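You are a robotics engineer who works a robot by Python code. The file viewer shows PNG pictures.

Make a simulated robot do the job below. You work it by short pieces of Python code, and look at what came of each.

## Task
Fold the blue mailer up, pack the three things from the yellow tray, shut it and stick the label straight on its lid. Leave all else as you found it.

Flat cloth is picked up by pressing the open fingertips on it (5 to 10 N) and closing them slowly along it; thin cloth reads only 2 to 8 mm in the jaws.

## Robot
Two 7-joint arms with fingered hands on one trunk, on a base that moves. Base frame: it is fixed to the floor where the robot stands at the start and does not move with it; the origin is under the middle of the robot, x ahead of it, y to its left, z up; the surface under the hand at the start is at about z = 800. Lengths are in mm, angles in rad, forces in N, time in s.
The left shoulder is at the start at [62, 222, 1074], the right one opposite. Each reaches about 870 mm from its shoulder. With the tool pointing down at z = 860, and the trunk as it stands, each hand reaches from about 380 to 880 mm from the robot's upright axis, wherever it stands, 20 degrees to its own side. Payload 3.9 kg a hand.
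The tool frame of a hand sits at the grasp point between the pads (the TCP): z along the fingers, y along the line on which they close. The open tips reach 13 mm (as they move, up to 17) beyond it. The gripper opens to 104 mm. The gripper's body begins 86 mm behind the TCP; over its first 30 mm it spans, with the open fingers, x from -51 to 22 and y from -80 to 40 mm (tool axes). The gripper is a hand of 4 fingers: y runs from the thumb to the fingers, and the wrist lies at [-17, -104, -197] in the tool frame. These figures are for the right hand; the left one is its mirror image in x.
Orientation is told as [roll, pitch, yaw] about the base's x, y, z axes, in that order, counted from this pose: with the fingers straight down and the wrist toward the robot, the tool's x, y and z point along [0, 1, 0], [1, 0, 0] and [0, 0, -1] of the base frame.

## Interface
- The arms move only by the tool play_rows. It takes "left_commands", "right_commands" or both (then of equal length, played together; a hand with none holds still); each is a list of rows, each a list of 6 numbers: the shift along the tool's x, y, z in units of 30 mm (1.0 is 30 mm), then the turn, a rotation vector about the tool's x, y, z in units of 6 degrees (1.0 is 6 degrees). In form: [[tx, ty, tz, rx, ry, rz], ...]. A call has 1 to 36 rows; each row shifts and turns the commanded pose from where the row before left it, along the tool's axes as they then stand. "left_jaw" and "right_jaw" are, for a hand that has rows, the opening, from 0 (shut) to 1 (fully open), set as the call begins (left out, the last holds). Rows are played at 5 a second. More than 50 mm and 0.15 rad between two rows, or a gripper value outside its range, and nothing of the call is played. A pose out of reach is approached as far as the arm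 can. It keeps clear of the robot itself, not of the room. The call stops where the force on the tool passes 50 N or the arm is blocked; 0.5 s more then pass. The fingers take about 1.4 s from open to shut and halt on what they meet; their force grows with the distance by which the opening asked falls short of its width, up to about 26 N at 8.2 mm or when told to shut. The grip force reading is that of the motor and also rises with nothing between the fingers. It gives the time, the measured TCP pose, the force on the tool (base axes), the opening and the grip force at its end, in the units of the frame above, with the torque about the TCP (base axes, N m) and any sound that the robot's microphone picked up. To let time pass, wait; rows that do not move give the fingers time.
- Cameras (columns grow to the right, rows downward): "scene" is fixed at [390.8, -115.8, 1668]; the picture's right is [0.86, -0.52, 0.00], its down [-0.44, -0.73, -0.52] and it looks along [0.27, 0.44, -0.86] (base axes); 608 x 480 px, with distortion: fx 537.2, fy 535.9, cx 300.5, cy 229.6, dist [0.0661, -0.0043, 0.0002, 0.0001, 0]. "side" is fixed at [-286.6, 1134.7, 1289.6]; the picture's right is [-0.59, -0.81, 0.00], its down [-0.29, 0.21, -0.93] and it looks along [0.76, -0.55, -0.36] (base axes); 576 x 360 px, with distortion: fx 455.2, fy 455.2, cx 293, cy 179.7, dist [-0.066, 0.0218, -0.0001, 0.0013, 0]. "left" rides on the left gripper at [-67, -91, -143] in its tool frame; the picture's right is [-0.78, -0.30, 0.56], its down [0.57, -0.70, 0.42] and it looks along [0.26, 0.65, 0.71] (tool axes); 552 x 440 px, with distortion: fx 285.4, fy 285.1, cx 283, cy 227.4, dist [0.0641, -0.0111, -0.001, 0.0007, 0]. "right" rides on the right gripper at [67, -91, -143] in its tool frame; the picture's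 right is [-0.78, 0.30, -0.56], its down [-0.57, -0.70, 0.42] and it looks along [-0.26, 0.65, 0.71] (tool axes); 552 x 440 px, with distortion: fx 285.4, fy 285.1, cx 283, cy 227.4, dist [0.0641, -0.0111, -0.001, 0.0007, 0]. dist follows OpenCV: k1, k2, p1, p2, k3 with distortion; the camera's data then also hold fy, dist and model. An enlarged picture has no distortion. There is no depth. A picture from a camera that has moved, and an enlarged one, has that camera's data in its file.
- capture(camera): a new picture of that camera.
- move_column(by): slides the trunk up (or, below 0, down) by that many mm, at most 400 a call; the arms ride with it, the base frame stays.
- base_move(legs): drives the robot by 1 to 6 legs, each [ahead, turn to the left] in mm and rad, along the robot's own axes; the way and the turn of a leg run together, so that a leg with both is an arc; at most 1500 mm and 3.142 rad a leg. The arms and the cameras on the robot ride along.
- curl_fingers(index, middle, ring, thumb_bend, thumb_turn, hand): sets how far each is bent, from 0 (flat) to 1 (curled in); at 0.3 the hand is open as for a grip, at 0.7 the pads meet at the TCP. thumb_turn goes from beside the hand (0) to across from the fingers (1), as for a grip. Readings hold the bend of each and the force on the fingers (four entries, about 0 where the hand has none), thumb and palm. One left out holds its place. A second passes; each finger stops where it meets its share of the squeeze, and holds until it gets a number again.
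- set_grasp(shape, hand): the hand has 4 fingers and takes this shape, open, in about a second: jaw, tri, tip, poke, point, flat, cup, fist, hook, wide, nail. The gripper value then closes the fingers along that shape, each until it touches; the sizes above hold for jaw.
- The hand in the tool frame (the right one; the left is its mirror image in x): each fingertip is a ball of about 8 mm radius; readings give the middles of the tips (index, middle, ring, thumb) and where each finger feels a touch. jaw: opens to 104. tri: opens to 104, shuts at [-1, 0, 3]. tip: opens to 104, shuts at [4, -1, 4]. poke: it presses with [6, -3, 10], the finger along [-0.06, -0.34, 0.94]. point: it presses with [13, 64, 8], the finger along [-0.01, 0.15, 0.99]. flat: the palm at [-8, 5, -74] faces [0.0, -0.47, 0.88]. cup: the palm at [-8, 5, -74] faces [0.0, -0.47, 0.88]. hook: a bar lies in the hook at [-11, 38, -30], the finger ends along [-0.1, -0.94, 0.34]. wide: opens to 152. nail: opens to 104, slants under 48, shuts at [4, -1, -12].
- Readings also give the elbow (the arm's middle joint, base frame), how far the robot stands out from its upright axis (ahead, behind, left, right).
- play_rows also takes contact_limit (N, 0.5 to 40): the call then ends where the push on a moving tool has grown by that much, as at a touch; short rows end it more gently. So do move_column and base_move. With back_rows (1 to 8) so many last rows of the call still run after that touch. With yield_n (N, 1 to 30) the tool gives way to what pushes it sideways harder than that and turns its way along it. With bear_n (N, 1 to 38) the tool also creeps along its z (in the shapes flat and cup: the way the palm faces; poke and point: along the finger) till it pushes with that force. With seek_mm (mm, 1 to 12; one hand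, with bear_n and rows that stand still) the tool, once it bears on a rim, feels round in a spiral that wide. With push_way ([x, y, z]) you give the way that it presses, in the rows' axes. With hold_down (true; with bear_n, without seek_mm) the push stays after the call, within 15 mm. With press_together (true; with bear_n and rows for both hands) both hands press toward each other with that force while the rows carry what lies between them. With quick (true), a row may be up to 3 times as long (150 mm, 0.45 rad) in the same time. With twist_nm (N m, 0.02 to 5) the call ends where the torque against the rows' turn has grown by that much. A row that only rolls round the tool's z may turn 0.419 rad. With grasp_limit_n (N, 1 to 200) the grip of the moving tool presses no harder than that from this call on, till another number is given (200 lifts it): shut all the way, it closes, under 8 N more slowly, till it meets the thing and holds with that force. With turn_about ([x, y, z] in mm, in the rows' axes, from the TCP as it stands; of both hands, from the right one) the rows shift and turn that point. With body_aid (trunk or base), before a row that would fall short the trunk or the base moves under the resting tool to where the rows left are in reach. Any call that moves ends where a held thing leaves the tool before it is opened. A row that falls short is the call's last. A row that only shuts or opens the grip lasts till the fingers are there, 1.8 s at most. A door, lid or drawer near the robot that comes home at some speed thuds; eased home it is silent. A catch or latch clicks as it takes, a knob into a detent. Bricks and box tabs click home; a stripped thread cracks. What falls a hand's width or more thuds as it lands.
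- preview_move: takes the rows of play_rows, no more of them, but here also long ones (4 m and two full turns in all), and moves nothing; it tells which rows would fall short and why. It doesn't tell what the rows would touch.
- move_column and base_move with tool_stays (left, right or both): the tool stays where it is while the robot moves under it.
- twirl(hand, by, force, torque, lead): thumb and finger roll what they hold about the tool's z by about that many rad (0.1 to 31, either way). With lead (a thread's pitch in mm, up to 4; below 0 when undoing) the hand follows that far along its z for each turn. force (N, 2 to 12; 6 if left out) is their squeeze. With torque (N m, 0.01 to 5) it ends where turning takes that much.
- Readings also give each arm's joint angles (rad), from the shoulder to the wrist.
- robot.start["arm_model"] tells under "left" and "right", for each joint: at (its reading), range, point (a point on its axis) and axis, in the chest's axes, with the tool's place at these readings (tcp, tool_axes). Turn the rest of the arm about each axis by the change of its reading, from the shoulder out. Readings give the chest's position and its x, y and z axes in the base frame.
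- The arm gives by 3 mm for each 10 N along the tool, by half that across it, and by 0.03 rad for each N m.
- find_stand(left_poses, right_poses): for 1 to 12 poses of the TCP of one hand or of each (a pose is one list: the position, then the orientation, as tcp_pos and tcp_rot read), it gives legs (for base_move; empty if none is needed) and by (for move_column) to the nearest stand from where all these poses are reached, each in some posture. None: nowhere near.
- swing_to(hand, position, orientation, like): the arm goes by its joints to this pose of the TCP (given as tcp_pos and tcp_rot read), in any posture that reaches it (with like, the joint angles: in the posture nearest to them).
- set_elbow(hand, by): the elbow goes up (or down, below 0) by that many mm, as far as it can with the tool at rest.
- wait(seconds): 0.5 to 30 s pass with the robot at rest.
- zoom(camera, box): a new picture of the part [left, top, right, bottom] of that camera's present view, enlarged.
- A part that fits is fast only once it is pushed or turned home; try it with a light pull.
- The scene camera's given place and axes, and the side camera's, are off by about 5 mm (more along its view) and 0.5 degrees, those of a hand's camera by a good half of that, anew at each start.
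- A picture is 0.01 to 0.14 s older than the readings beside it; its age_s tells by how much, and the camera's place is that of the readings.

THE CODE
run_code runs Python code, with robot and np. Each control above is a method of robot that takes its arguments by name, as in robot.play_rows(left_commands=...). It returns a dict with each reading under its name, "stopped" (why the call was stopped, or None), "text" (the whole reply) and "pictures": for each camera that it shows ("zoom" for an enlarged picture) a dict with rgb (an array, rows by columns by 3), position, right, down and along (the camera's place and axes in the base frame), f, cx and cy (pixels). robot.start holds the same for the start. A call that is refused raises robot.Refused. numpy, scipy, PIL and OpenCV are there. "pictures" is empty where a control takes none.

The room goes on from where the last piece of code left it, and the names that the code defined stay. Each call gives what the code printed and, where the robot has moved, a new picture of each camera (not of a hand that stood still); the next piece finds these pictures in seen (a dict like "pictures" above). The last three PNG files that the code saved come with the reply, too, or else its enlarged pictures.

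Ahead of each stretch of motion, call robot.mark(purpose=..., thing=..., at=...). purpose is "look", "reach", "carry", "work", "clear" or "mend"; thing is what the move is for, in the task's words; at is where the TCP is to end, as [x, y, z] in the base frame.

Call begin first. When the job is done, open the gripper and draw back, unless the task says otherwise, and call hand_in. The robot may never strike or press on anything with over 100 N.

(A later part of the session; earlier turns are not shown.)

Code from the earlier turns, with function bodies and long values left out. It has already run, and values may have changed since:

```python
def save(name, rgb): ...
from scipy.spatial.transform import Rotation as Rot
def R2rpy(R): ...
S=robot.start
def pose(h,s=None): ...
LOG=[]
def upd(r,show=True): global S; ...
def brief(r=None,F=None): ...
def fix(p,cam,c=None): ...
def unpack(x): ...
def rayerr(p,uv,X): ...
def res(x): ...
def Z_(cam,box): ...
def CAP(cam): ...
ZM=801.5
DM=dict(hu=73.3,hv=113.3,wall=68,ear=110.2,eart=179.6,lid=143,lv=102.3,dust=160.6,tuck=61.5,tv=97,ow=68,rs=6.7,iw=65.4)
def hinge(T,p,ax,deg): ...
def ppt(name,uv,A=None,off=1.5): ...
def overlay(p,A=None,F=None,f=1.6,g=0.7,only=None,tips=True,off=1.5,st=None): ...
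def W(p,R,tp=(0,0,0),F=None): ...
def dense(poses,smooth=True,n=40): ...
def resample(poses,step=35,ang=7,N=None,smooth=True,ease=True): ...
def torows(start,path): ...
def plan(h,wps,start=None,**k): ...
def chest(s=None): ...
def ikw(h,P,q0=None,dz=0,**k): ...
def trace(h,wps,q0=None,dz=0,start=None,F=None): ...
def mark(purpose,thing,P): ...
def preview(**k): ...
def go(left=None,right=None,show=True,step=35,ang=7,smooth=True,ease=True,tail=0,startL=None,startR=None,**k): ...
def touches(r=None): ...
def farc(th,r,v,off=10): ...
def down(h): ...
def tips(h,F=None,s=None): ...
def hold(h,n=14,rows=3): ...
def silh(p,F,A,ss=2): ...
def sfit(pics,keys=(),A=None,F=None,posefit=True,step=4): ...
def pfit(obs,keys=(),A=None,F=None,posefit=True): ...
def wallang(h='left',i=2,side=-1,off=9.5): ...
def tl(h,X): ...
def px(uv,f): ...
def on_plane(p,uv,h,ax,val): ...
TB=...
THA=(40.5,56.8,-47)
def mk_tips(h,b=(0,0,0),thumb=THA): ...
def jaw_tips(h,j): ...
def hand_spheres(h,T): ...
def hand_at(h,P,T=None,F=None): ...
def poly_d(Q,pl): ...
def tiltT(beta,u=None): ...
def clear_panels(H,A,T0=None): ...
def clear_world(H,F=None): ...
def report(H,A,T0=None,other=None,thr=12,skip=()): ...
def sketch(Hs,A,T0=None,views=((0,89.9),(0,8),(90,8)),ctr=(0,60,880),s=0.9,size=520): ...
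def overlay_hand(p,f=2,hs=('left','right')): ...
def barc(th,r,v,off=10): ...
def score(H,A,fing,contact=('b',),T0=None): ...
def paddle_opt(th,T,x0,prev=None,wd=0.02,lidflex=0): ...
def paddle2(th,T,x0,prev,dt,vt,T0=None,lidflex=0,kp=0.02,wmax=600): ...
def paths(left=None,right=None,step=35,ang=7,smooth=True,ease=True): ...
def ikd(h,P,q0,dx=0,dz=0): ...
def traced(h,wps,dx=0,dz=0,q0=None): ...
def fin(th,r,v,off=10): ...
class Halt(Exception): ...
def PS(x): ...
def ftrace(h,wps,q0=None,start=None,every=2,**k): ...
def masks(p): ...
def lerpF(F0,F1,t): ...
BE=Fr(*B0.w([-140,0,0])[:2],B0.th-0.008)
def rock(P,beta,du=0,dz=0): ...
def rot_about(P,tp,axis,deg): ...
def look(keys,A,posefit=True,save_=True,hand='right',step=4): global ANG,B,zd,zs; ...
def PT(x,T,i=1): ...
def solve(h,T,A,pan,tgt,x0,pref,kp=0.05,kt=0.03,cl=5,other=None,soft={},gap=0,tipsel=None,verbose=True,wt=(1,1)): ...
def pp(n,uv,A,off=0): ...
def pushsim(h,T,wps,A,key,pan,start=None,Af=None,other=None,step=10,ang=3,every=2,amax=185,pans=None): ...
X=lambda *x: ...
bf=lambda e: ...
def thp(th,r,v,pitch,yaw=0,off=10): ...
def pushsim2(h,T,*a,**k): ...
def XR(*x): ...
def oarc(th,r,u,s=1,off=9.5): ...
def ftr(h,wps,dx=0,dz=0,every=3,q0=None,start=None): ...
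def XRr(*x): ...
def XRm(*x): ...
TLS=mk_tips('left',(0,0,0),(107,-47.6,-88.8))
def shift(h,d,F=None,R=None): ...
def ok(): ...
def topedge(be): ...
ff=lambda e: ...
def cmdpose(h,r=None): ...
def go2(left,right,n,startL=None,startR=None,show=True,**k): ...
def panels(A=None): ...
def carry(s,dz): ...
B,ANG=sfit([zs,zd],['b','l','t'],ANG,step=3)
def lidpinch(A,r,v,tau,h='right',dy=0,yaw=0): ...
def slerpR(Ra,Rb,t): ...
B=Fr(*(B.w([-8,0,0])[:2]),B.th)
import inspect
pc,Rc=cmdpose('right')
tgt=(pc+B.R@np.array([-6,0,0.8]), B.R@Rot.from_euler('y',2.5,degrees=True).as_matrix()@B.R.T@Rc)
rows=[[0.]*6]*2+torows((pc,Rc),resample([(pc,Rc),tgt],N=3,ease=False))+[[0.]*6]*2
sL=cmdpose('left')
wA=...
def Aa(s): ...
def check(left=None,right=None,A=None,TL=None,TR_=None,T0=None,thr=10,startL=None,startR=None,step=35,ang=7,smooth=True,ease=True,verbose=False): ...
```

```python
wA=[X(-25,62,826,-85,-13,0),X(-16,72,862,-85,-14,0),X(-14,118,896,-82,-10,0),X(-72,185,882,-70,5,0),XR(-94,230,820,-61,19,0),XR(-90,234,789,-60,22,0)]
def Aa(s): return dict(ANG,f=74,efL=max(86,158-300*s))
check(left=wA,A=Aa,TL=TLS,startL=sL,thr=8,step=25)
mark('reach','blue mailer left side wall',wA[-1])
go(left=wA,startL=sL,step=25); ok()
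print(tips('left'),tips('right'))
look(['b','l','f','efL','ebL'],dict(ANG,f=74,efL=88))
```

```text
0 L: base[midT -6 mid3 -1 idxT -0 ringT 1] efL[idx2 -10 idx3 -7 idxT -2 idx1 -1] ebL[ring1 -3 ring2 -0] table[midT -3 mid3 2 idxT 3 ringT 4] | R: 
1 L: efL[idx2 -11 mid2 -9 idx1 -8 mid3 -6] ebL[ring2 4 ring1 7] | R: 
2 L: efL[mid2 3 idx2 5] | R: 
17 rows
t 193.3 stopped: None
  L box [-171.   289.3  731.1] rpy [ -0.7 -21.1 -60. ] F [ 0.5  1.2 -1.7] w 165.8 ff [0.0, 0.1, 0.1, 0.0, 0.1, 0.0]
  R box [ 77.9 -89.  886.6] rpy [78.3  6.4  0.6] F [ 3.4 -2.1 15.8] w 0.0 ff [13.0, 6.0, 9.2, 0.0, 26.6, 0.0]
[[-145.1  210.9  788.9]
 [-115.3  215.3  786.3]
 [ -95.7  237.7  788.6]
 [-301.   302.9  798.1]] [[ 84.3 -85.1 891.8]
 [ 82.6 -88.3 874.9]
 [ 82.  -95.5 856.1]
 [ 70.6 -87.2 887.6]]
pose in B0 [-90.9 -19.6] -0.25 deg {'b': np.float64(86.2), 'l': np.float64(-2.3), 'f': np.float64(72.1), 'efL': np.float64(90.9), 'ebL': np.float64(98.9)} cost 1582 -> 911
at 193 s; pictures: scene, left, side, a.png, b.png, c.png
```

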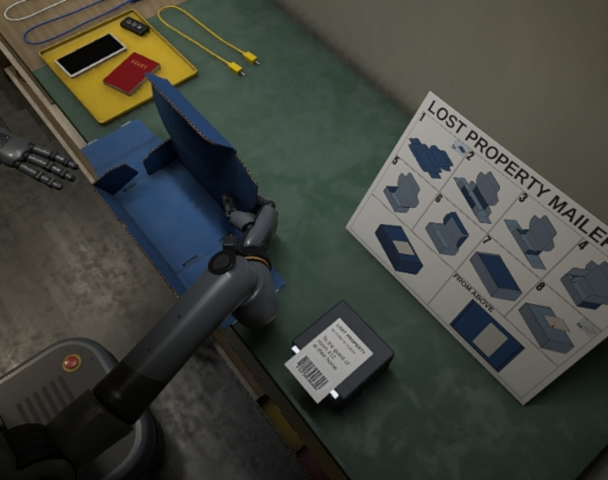

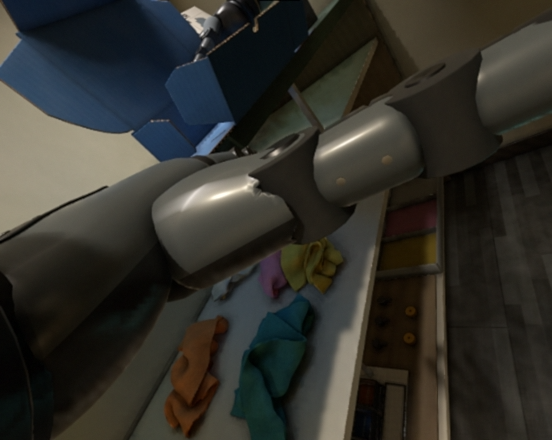

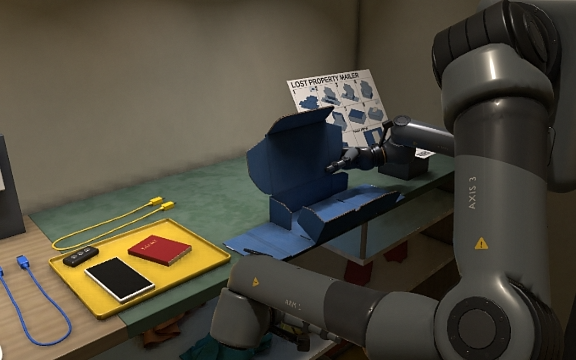

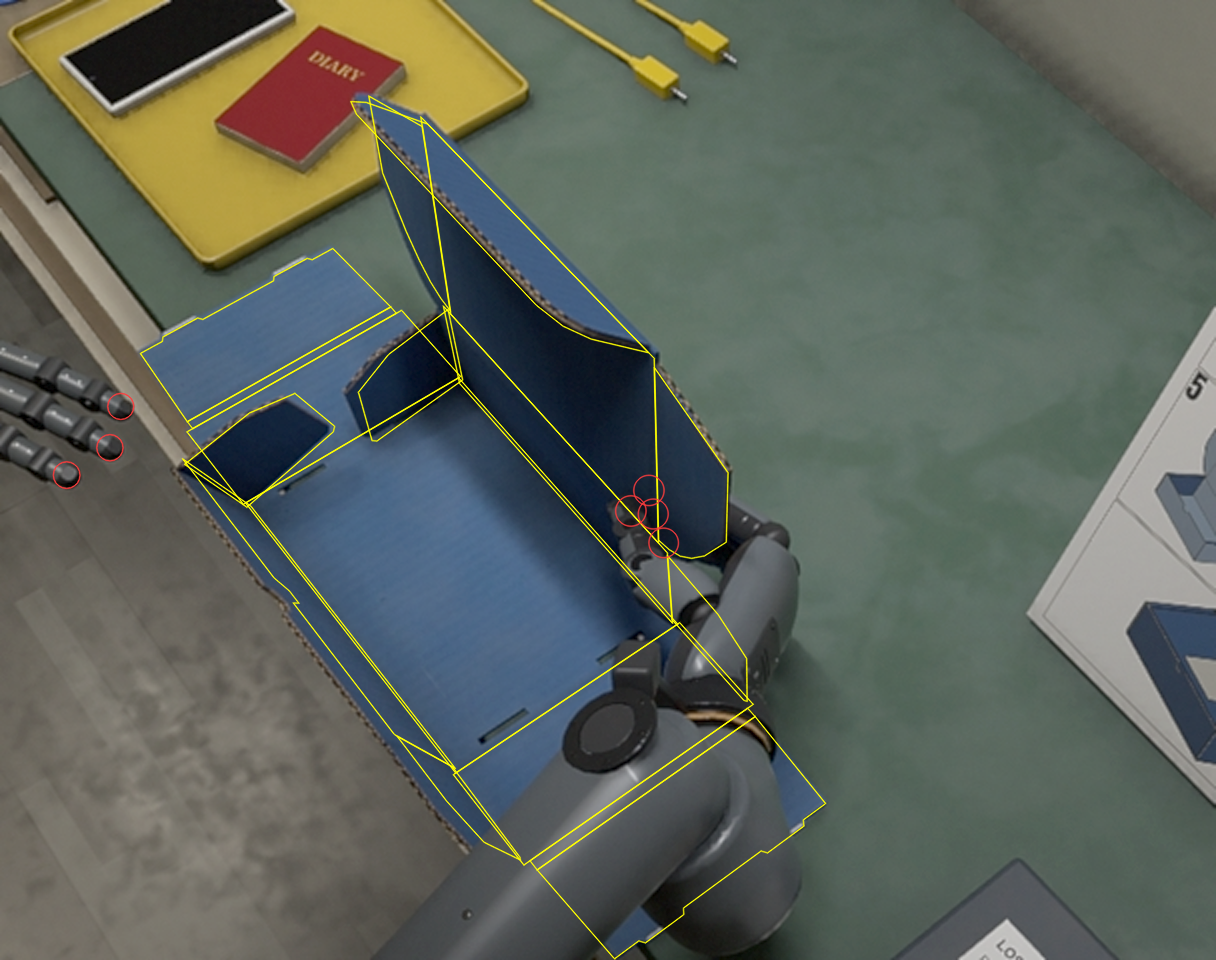

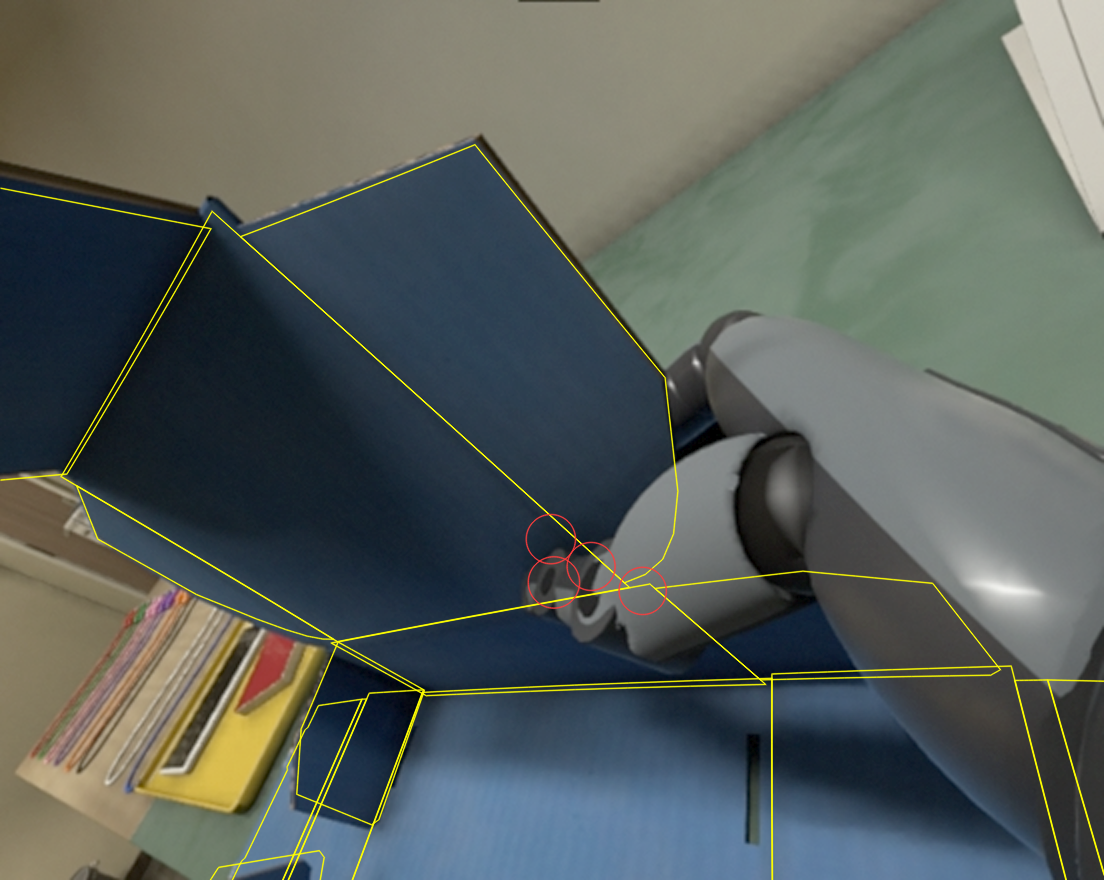

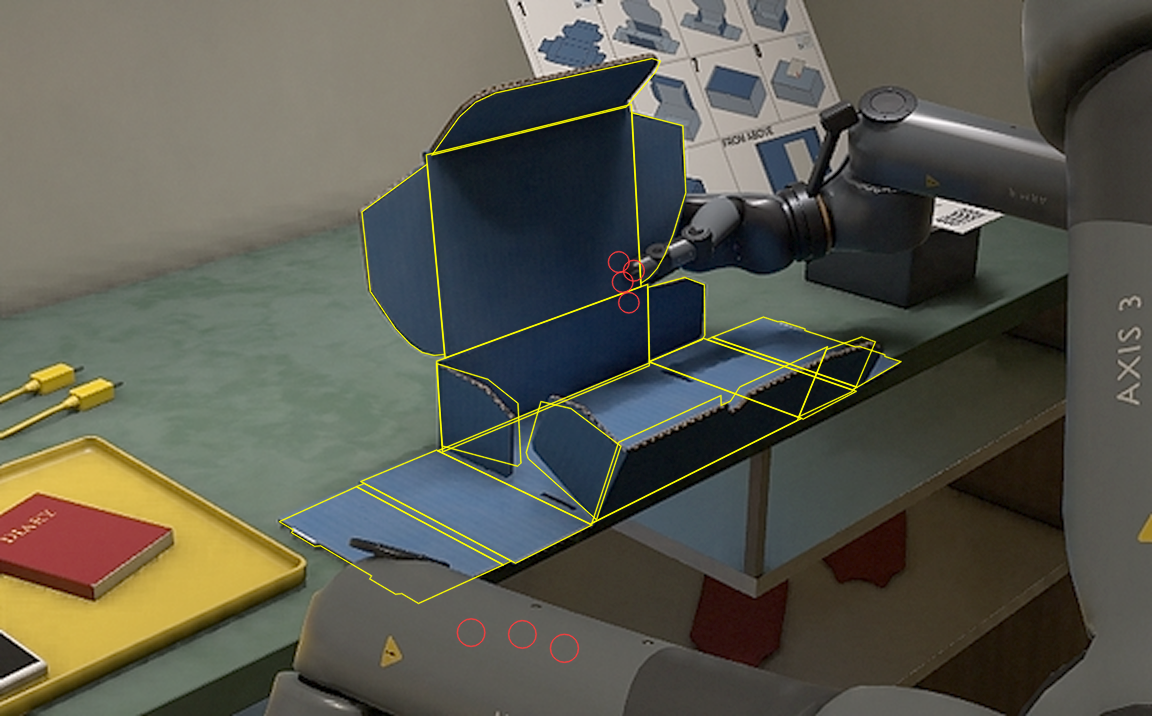

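```python
z1=Z_('side',[255,185,345,260]); z2=Z_('scene',[80,130,190,215]); z3=CAP('left')
A1=dict(ANG,f=68,efL=89,ebL=89,b=87,l=-2.5)
save('a.png',overlay(z1,A1,f=2,g=0.55)); save('b.png',overlay(z2,A1,f=2,g=0.55)); save('c.png',overlay(Z_('left',[100,0,340,190]),A1,f=2,g=0.55))
```

```text
at 193 s; pictures: a.png, b.png, c.png
```

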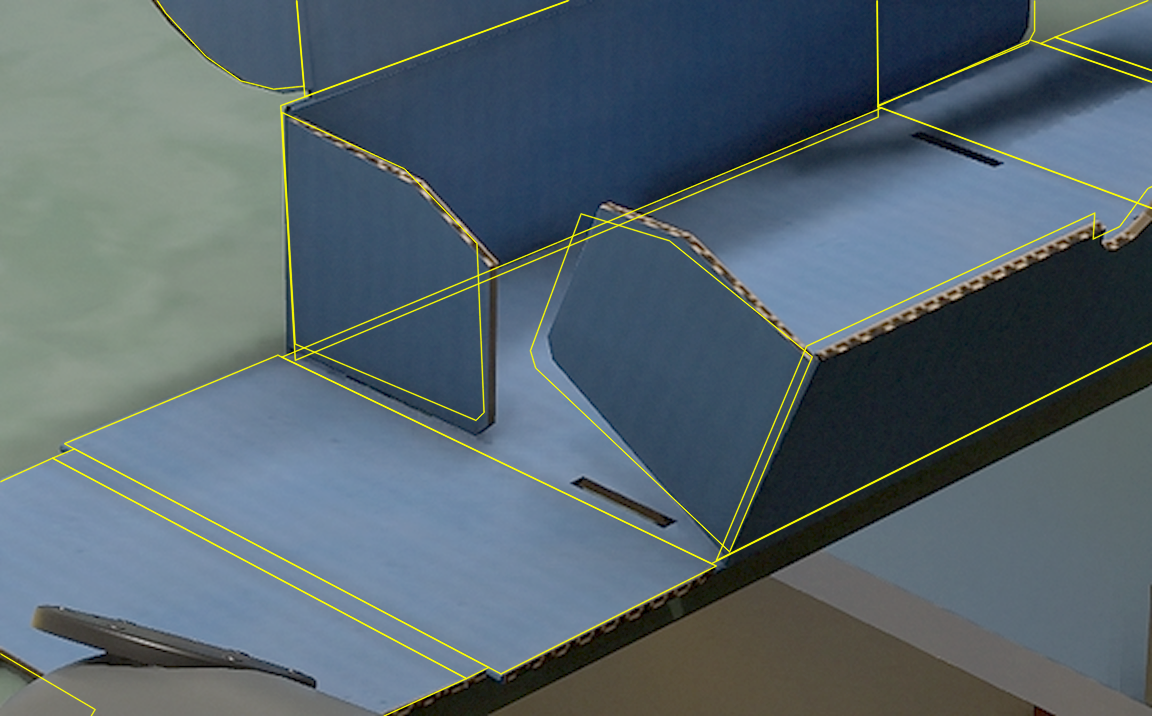

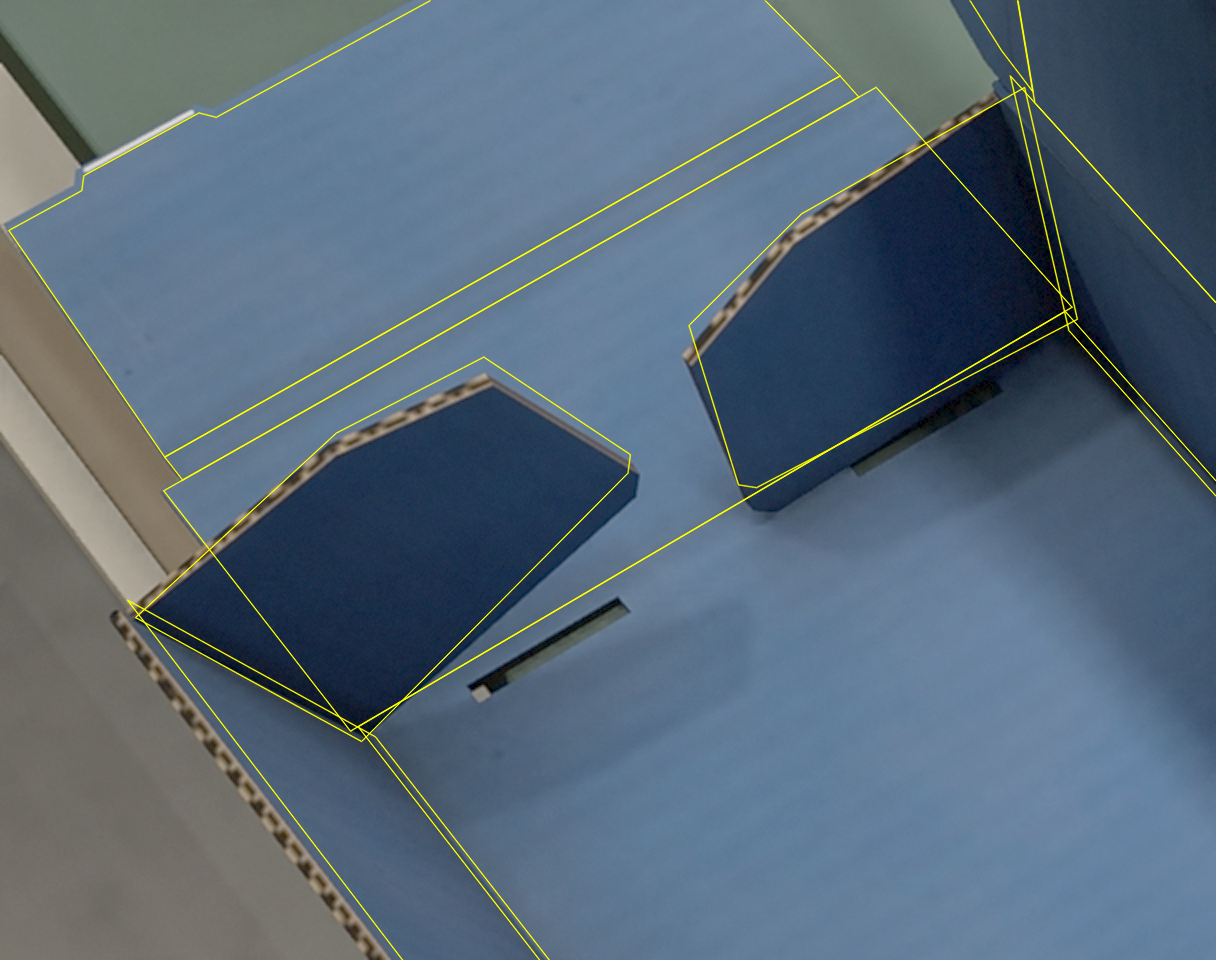

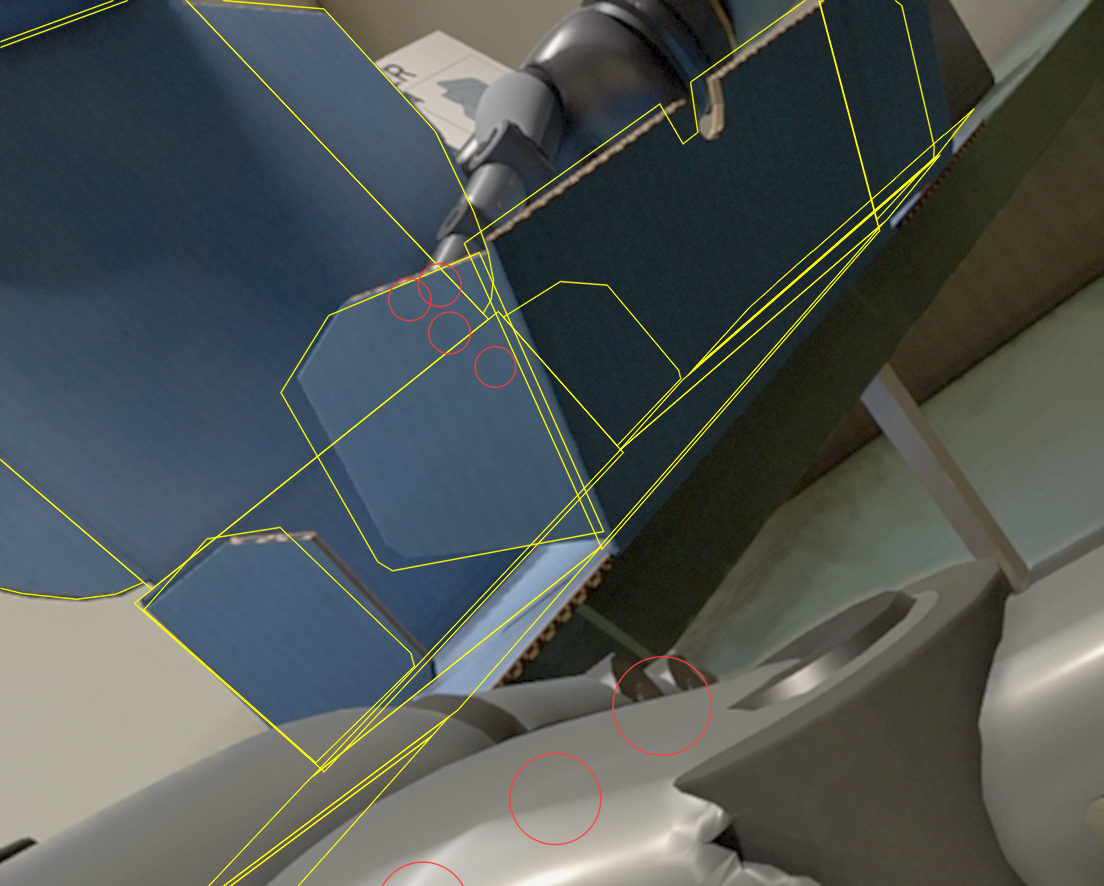

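```python
ANG.update(f=67,efL=92,ebL=92,b=88.5,l=-4.5,t=48)
def XI(T,*x): return PT(np.array(x,float),T,0)
TJ1=jaw_tips('left',1.0); print(np.round(TJ1,1))
w1=[XR(-62,234,786,-60,22,0),XR(*oarc(8,120,-61),-60,22,2),XR(*oarc(19,122,-50),-63,20,9),XI(TLS,*oarc(33,112,-50),-62,19,12),XI(TLS,*oarc(50,118,-24),-48,20,4),XI(TLS,*oarc(62,121,-12),-38,22,-4)]
ps=pushsim('left',TLS,w1,ANG,'oL','iL',pans=['oL','rL','iL'],step=8,ang=2,every=2,other=hand_at('right',pose('right')))
go(left=w1,dry=True,step=14,ang=4)
```

```text
[[-12.5  59.5   3.2]
 [ 11.   59.5   4.2]
 [ 34.6  59.5   0.3]
 [ -0.  -60.2   2.5]]
0 [-108.  214.  786.] oL=0 gap 15  
2 [-92. 212. 785.] oL=0 gap 6  
4 [-81. 211. 789.] oL=2 ring2 iL at [-74. 253.] edge33°  table[ringT 3]
6 [-80. 210. 805.] oL=9 ring2 iL at [-71. 247.] edge11°  table[ringT 5]
8 [-77. 209. 818.] oL=15 ring2 iL at [-71. 253.] edge14°  
10 [-69. 209. 827.] oL=22 mid3 iL at [-75. 222.] edge31°  
12 [-57. 211. 837.] oL=27 gap 1  
14 [-44. 213. 845.] oL=30 gap 1  
16 [-30. 215. 853.] oL=33 idx2 iL at [-70. 241.] edge8°  
18 [-20. 216. 863.] oL=37 gap 1  
20 [-11. 216. 872.] oL=41 idx2 iL at [-48. 244.] edge0°  
22 [ -4. 212. 880.] oL=46 idx2 iL at [-41. 245.] edge0°  
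24 [  2. 207. 887.] oL=50 gap 1  
26 [  7. 203. 894.] oL=54 idx2 iL at [-29. 248.] edge0°  
28 [ 11. 198. 900.] oL=58 gap 1  
30 [ 14. 191. 904.] oL=62 idxT iL at [-12. 234.] edge0°  
every row is in reach
left fingertips at the last pose, as now bent (base frame): [[439.0, 658.0, 907.0], [463.0, 676.0, 903.0], [469.0, 705.0, 903.0], [259.0, 662.0, 917.0]]
at 193 s; pictures: scene, side
```

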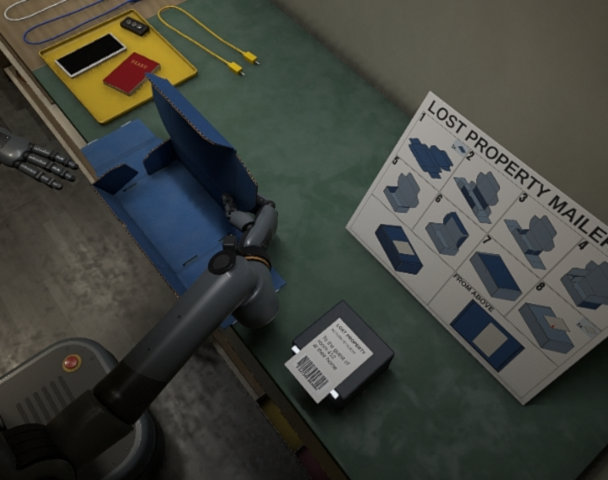

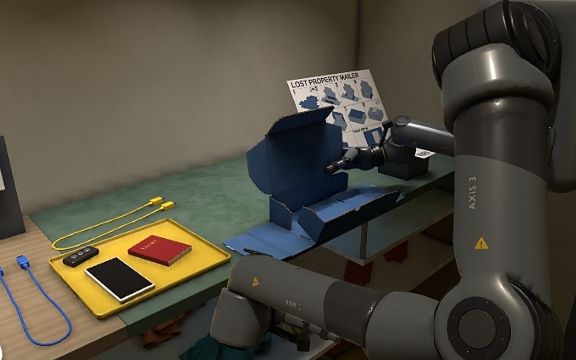

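```python
w1=[XR(-61,230,786,-62,27,2),XR(*oarc(7,117,-60.5),-62,27,5),XR(*oarc(19,120,-54),-62,23,17),XI(TLS,*oarc(30,104,-62),-60,21,21),XI(TLS,*oarc(47,114,-30),-48,22,10),XI(TLS,*oarc(62,121,-16),-36,24,-3)]
ps=pushsim('left',TLS,w1,ANG,'oL','iL',pans=['oL','rL','iL'],step=6,ang=2,every=2,other=hand_at('right',pose('right')))
go(left=w1,dry=True,step=14,ang=4)
def iarc(phi,rho,u,s=1,off=9.5,share=0.5):
    "fingertip centre on the outer face of the inner wall, rho from its crease; outer wall upright"
    a=np.radians(phi*share); p=np.radians(phi)
    v=DM['hv']-6.7*np.sin(a)-rho*np.sin(p)+off*np.cos(p); z=ZM+68+6.7*np.cos(a)+rho*np.cos(p)+off*np.sin(p)
    return (u,s*v,z)
w2=[XI(TJ1,*oarc(76,122,-18),-22,30,-14),XI(TJ1,*iarc(0,48,-20),-12,32,-20),XI(TJ1,*iarc(25,48,-20),-7,32,-12),XI(TJ1,*iarc(52,48,-20),-4,27,-2)]
for w in w2: print(np.round(B.l(w[0]+TJ1@w[1].T)).tolist())
Af=lambda a: dict(oL=min(a,90),rL=max(0,a-90)/2,iL=max(0,a-90)/2)
ps=pushsim('left',TJ1,w2,dict(ANG,w=55),'w','iL',pans=['oL','rL','iL'],start=XI(TJ1,*oarc(62,121,-16),-36,24,-3),Af=Af,step=6,ang=2,every=2,other=hand_at('right',pose('right')))
go(left=w1+w2,dry=True,step=25,ang=8)
```

```text
0 [-110.  213.  785.] oL=0 gap 17  
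2 [-101.  211.  783.] oL=0 gap 12  
4 [-91. 209. 782.] oL=0 gap 8  
6 [-82. 207. 784.] oL=0 gap 2  table[ringT 4]
8 [-80. 207. 794.] oL=4 ring2 iL at [-70. 244.] edge8°  table[ringT 3]
10 [-80. 207. 806.] oL=9 ring2 iL at [-70. 245.] edge8°  table[ringT 5]
12 [-78. 206. 813.] oL=13 ring2 iL at [-69. 245.] edge5°  
14 [-75. 206. 818.] oL=16 ring2 iL at [-68. 245.] edge0°  
16 [-71. 206. 824.] oL=20 mid3 iL at [-74. 213.] edge26°  
18 [-63. 208. 832.] oL=24 mid3 iL at [-71. 222.] edge6°  
20 [-54. 211. 839.] oL=28 mid2 iL at [-66. 231.] edge0°  
22 [-45. 213. 847.] oL=31 mid2 iL at [-57. 236.] edge0°  
24 [-37. 214. 855.] oL=34 mid2 iL at [-49. 240.] edge0°  
26 [-25. 214. 865.] oL=38 gap 1  
28 [-15. 213. 874.] oL=43 gap 1  
30 [ -6. 209. 882.] oL=47 idx2 iL at [-44. 240.] edge0°  
32 [ -0. 207. 889.] oL=51 gap 1  
34 [  4. 203. 896.] oL=55 idx2 iL at [-33. 246.] edge0°  
36 [  7. 198. 901.] oL=58 idxT iL at [-19. 234.] edge0°  
38 [ 10. 192. 905.] oL=62 idxT iL at [-16. 234.] edge0°  
every row is in reach
left fingertips at the last pose, as now bent (base frame): [[435.0, 658.0, 907.0], [459.0, 677.0, 904.0], [463.0, 706.0, 903.0], [254.0, 654.0, 911.0]]
[[-18.0, 152.0, 918.0], [-6.0, 172.0, 912.0], [3.0, 193.0, 910.0], [-108.0, 202.0, 856.0]]
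[[-20.0, 123.0, 924.0], [-11.0, 143.0, 917.0], [-4.0, 166.0, 913.0], [-115.0, 155.0, 858.0]]
[[-20.0, 100.0, 924.0], [-14.0, 122.0, 919.0], [-11.0, 146.0, 918.0], [-118.0, 125.0, 859.0]]
[[-20.0, 78.0, 913.0], [-18.0, 102.0, 911.0], [-17.0, 125.0, 914.0], [-126.0, 98.0, 858.0]]
0 [ -2. 194. 903.] w=57 idxT iL at [-16. 235.] edge180° WRONG SIDE 
1 [ -3. 191. 905.] w=59 idxT iL at [-17. 235.] edge180° WRONG SIDE 
2 [ -3. 188. 906.] w=60 idxT iL at [-17. 235.] edge180° WRONG SIDE 
3 [ -4. 185. 908.] w=62 idx2 iL at [-26. 257.] edge172° WRONG SIDE 
4 [ -5. 181. 909.] w=63 idx2 iL at [-27. 257.] edge175° WRONG SIDE 
5 [ -6. 177. 910.] w=65 idx2 iL at [-27. 257.] edge176° WRONG SIDE 
6 [ -6. 173. 911.] w=66 idx2 iL at [-28. 257.] edge177° WRONG SIDE 
7 [ -7. 169. 912.] w=68 idx2 iL at [-28. 257.] edge178° WRONG SIDE 
8 [ -8. 164. 913.] w=70 idx2 iL at [-29. 256.] edge180° WRONG SIDE 
9 [ -8. 160. 914.] w=72 idx2 iL at [-33. 261.] edge144° WRONG SIDE 
10 [ -9. 155. 915.] w=73 idx2 iL at [-34. 261.] edge151° WRONG SIDE 
11 [-10. 151. 916.] w=75 idx2 iL at [-34. 260.] edge149° WRONG SIDE 
12 [-10. 146. 916.] w=77 idx2 iL at [-35. 260.] edge147° WRONG SIDE 
13 [-11. 142. 917.] w=79 idx2 iL at [-35. 260.] edge153° WRONG SIDE 
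14 [-12. 138. 917.] w=81 idx2 iL at [-36. 259.] edge157° WRONG SIDE 
15 [-12. 134. 917.] w=83 idx2 iL at [-36. 259.] edge158° WRONG SIDE 
16 [-13. 131. 918.] w=85 idx2 iL at [-37. 259.] edge158° WRONG SIDE 
17 [-13. 127. 918.] w=87 idx2 iL at [-37. 259.] edge162° WRONG SIDE 
18 [-14. 124. 918.] w=88 idx2 iL at [-37. 259.] edge164° WRONG SIDE 
19 [-14. 121. 918.] w=90 idx2 iL at [-37. 258.] edge164° WRONG SIDE 
20 [-15. 117. 918.] w=94 idx2 iL at [-37. 258.] edge167° WRONG SIDE 
21 [-15. 114. 917.] w=97 idx2 iL at [-37. 258.] edge170° WRONG SIDE 
22 [-16. 111. 915.] w=101 idx2 iL at [-37. 258.] edge170° WRONG SIDE 
23 [-16. 108. 914.] w=105 idx2 iL at [-37. 257.] edge172° WRONG SIDE 
24 [-17. 105. 912.] w=109 idx2 iL at [-36. 257.] edge171° WRONG SIDE 
25 [-18. 102. 911.] w=112 idx2 iL at [-36. 257.] edge171° WRONG SIDE 
every row is in reach
left fingertips at the last pose, as now bent (base frame): [[465.0, 557.0, 954.0], [475.0, 586.0, 952.0], [463.0, 613.0, 952.0], [315.0, 457.0, 948.0]]
at 193 s; pictures: scene, side
```

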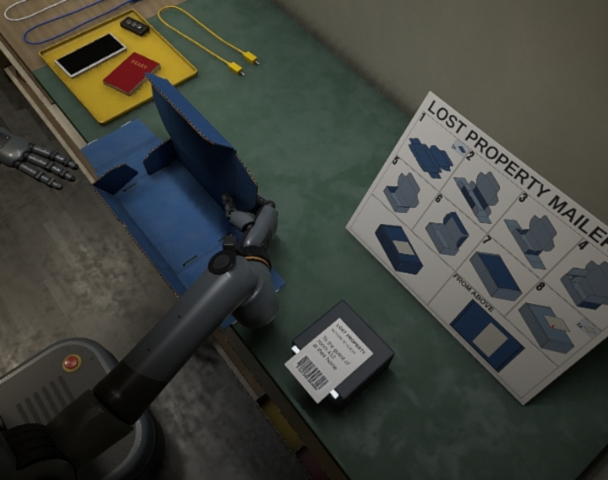

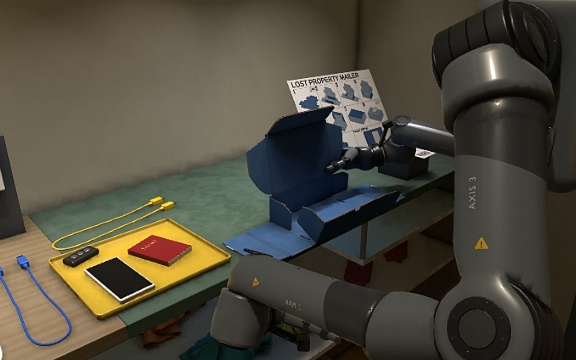

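```python
w1=[XR(-61,230,786,-62,27,2),XR(*oarc(7,117,-60.5),-62,27,5),XR(*oarc(19,120,-54),-62,23,19),XI(TLS,*oarc(30,104,-62),-60,21,22),XI(TLS,*oarc(47,114,-30),-48,22,10),XI(TLS,*oarc(64,121,-16),-38,26,-3),XI(TLS,*oarc(80,123,-2),-30,30,-14)]
A1=dict(ANG); ps=pushsim('left',TLS,w1,ANG,'oL','iL',pans=['oL','rL','iL'],step=6,ang=2,every=4,other=hand_at('right',pose('right')))
print('jaw tips at the end of stage 1',np.round(B.l(w1[-1][0]+TJ1@w1[-1][1].T)).tolist())
w2=[XI(TJ1,*oarc(82,120,-22),-20,33,-20),XI(TJ1,*iarc(0,48,-20),-12,33,-22),XI(TJ1,*iarc(25,48,-20),-7,32,-12),XI(TJ1,*iarc(52,48,-20),-4,27,-2)]
A2=dict(ANG,w=80,**Af(80))
ps=pushsim('left',TJ1,w2,A2,'w','iL',pans=['oL','rL','iL'],start=w1[-1],Af=Af,step=6,ang=2,every=2,other=hand_at('right',pose('right')))
```

```text
0 [-110.  213.  786.] oL=0 gap 18  
4 [-91. 209. 782.] oL=0 gap 8  
8 [-80. 207. 793.] oL=4 ring2 iL at [-70. 244.] edge8°  table[ringT 3]
12 [-78. 206. 811.] oL=13 gap 1  
16 [-73. 206. 819.] oL=17 ring2 iL at [-67. 246.] edge0°  
20 [-59. 209. 834.] oL=26 mid2 iL at [-71. 228.] edge10°  
24 [-42. 213. 849.] oL=31 mid2 iL at [-55. 237.] edge0°  
28 [-23. 215. 867.] oL=39 idx2 iL at [-61. 235.] edge0°  
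32 [ -6. 209. 883.] oL=48 idx2 iL at [-43. 240.] edge0°  
36 [  4. 200. 898.] oL=56 gap 1  
40 [ 10. 188. 908.] oL=64 idxT iL at [-16. 234.] edge0°  
44 [ 16. 174. 915.] oL=73 gap 1  
48 [ 23. 158. 919.] oL=81 gap 1  
jaw tips at the end of stage 1 [[-18.0, 150.0, 882.0], [-4.0, 168.0, 876.0], [9.0, 188.0, 874.0], [-101.0, 212.0, 820.0]]
0 [ -5. 168. 882.] w=80 gap 12  
2 [ -7. 166. 894.] w=80 gap 8  
4 [ -9. 163. 904.] w=80 gap 2  
6 [-10. 158. 912.] w=83 idxT iL at [-22. 234.] edge0°  
8 [-10. 150. 915.] w=87 gap 1  
10 [-10. 142. 916.] w=91 idxT iL at [-20. 236.] edge0°  
12 [-12. 135. 917.] w=100 idxT iL at [-20. 235.] edge0°  
14 [-13. 129. 918.] w=107 idxT iL at [-20. 235.] edge0°  
16 [-14. 124. 918.] w=114 idxT iL at [-20. 236.] edge0°  
18 [-15. 118. 918.] w=121 idxT iL at [-20. 236.] edge0°  
20 [-16. 111. 915.] w=130 idxT iL at [-20. 235.] edge0°  
22 [-17. 105. 913.] w=138 idxT iL at [-20. 236.] edge0°  
23 [-18. 102. 911.] w=142 idxT iL at [-20. 236.] edge0°
at 193 s; pictures: none, as the robot has not moved
```

```python
mark('work','blue mailer left side wall',w1[-1])
go(left=w1,step=13,ang=4); ok()
print(tips('left'),tips('right'))
look(['b','l','f','oL','rL','oR'],dict(ANG,oL=75,rL=4,iL=3),hand='right')
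```

```text
t 198.5 stopped: None
  L box [-55.1 187.9 851.2] rpy [-14.2 -30.1 -29.9] F [1.1 0.8 1. ] w 166.0 ff [0.9, 0.1, 0.0, 0.0, 0.0, 0.0]
  R box [ 78.6 -89.1 886.5] rpy [78.4  6.4  0.6] F [ 2.6 -1.9 16.3] w 0.0 ff [12.9, 5.8, 9.4, 0.0, 26.9, 0.1]
[[   0.   145.6  927.5]
 [  25.3  159.7  917. ]
 [  33.7  187.5  912.4]
 [-180.5  165.3  924.5]] [[ 85.  -85.2 891.7]
 [ 83.3 -88.4 874.8]
 [ 82.1 -94.8 856.1]
 [ 71.3 -87.3 887.6]]
pose in B0 [-90.3 -18.8] -0.96 deg {'b': np.float64(87.5), 'l': np.float64(-4.8), 'f': np.float64(68.0), 'oL': np.float64(77.0), 'rL': np.float64(7.3), 'oR': np.float64(0.6)} cost 1992 -> 785
at 198 s; pictures: scene, left, side, a.png, b.png, c.png
```

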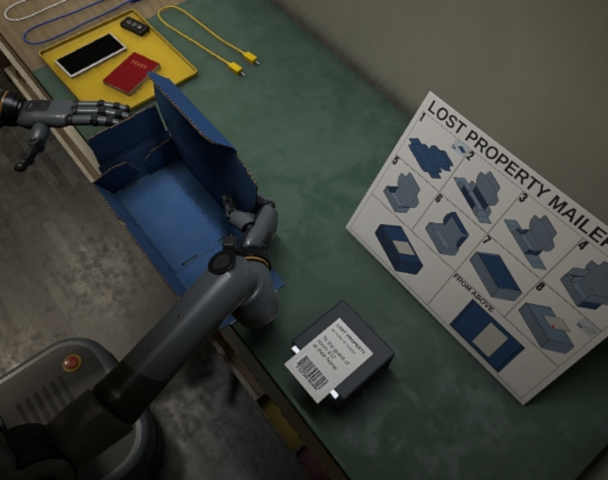

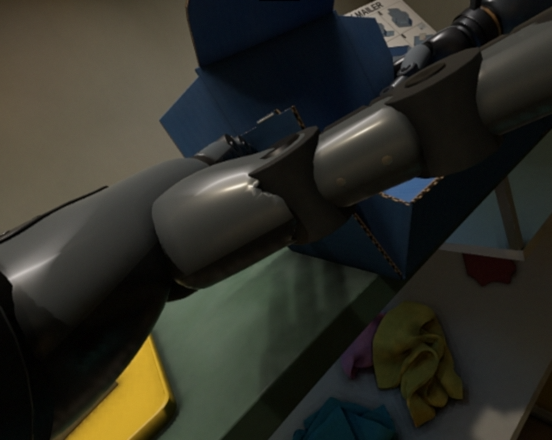

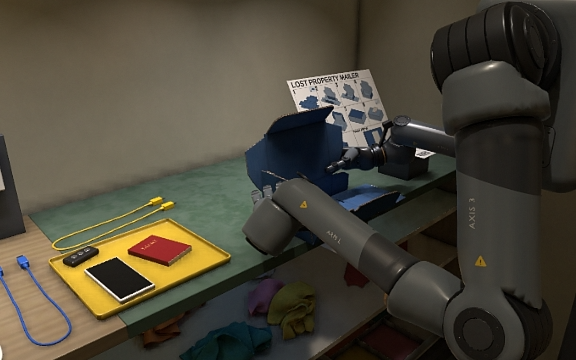

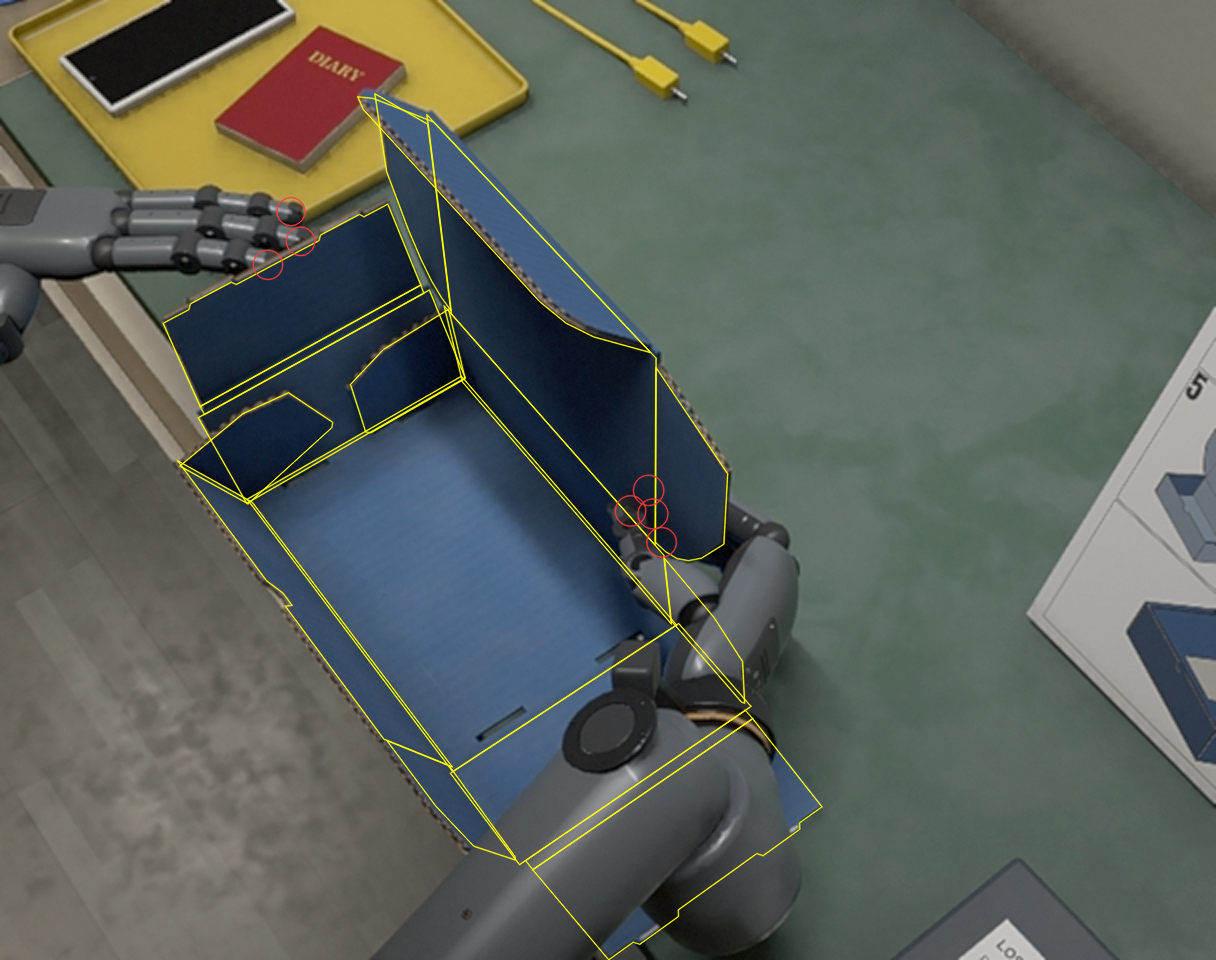

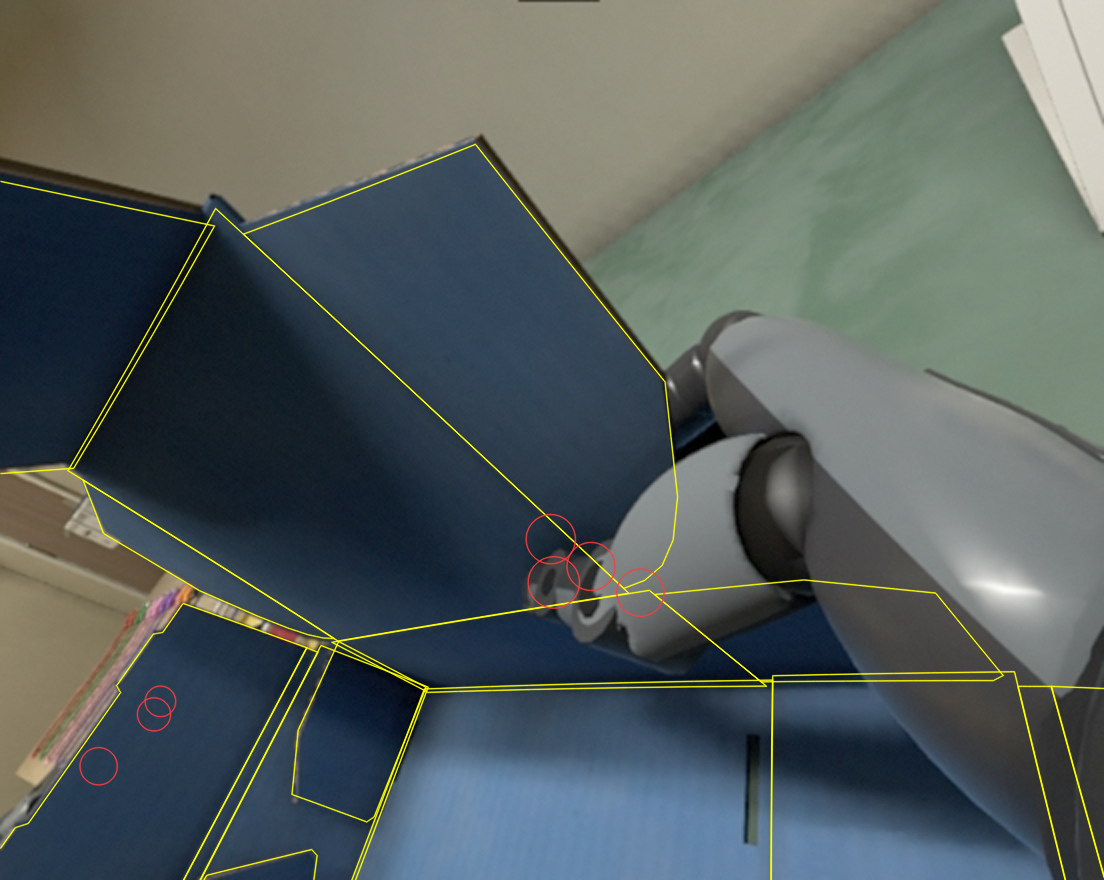

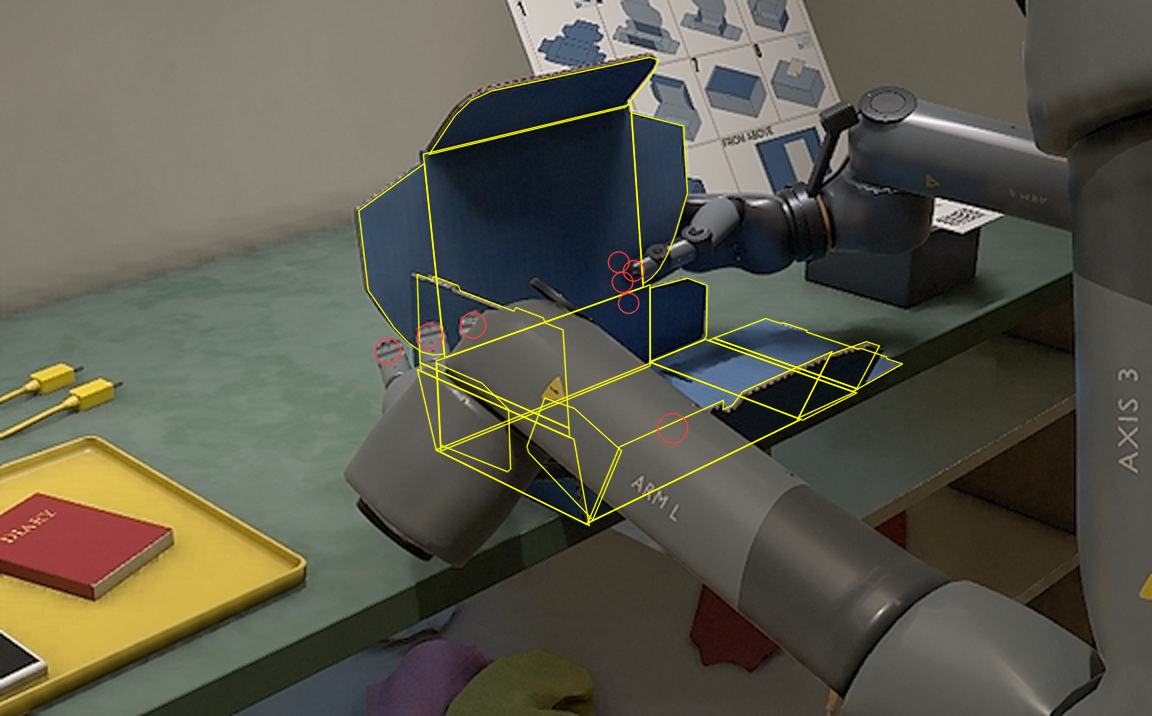

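```python
prev=None
for i,r in enumerate(LOG):
    s=(r.get('left_shape'),r.get('right_shape'))
    if s!=prev: print(i,r['time_s'],s,r.get('left_bend'),r.get('right_bend'))
    prev=s
print(S['left_joint angles'],S['left_elbow'],S['chest position'])
```

```text
0 10.2 ('jaw', 'jaw') [0.3, 0.3, 0.3, 0.3, 0.98] [0.3, 0.3, 0.3, 0.3, 0.98]
9 26.5 ('flat', 'jaw') [0.01, 0.02, 0.04, 0.35, 0.03] [0.62, 0.63, 0.62, 0.62, 1.0]
21 49.1 ('flat', 'flat') [0.0, 0.0, 0.0, 0.33, 0.0] [0.05, 0.01, 0.02, 0.74, 0.04]
22 51.2 ('fingers', 'flat') [0.49, 0.43, 0.5, 0.01, 0.0] [0.0, 0.0, 0.0, 0.7, 0.0]
24 58.3 ('fingers', 'fingers') [0.5, 0.5, 0.5, 0.0, 0.0] [0.0, 0.0, 0.0, 0.06, 0.0]
56 122.4 ('fingers', 'jaw') [0.0, 0.0, 0.0, 0.0, 0.0] [0.3, 0.29, 0.26, 0.33, 0.95]
[-0.422, 0.298, -0.045, 2.199, 1.107, -0.833, -0.658] [-97.4, 727.1, 969.2] [-32.5, 430.7, 1231.8]
at 198 s; pictures: none, as the robot has not moved
```

```python
w2=[XI(TJ1,*oarc(80,119,-22),-20,33,-20),XI(TJ1,*iarc(0,48,-20),-12,33,-22),XI(TJ1,*iarc(25,48,-20),-7,32,-12),XI(TJ1,*iarc(52,48,-20),-4,27,-2)]
mark('work','blue mailer left inner wall',w2[-1])
upd(robot.set_grasp(shape='jaw',hand='left')); ok()
print(tips('left'))
r=go(left=w2,dry=True,step=10,ang=4)
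assert 'every row' in r['text']
go(left=w2,step=10,ang=4); ok()
print(tips('left'),tips('right'))
look(['f','oL','rL','iL','efL'],dict(ANG,oL=90,rL=28,iL=24),hand='right')
save('c.png',overlay(CAP('left'),f=2))
```

```text
t 199.4 stopped: None
  L box [-58.  186.4 851.1] rpy [-14.  -30.3 -29.1] F [-0.2  1.3  0.1] w 101.1 ff [1.1, 0.0, 0.1, 0.0, 0.0, 0.0]
  R box [ 79.1 -89.  886.5] rpy [78.4  6.4  1.3] F [ 3.7 -1.1 15.5] w 0.0 ff [13.1, 5.7, 9.4, 0.1, 26.7, 0.0]
[[ -18.7  150.6  882.1]
 [  -3.4  166.2  877. ]
 [  11.3  187.7  878.9]
 [-109.2  206.5  821.1]]
every row is in reach
left fingertips at the last pose, as now bent (base frame): [[443.0, 560.0, 912.0], [445.0, 583.0, 911.0], [444.0, 607.0, 915.0], [337.0, 561.0, 860.0]]
t 205.5 stopped: None
  L box [-72.   95.1 890.4] rpy [ -2.2 -27.   -3.6] F [0.5 1.8 2.1] w 94.3 ff [2.5, 0.1, 0.1, 0.0, 0.1, 0.1]
  R box [ 78.8 -88.9 886.3] rpy [78.3  6.4  1.3] F [ 4.  -1.9 16.3] w 0.0 ff [13.1, 5.8, 9.5, 0.1, 26.8, 0.0]
[[ -20.6   80.2  914.6]
 [ -16.6  102.7  914.1]
 [ -15.8  125.6  915.8]
 [-124.3   97.5  862.1]] [[ 85.1 -84.9 891.5]
 [ 83.5 -88.2 874.6]
 [ 82.3 -94.6 855.9]
 [ 71.4 -87.2 887.3]]
pose in B0 [-90.  -20.7] -0.95 deg {'f': np.float64(69.5), 'oL': np.float64(90.5), 'rL': np.float64(30.6), 'iL': np.float64(23.1), 'efL': np.float64(92.2)} cost 815 -> 692
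at 209 s; pictures: scene, left, side, a.png, b.png, c.png
```

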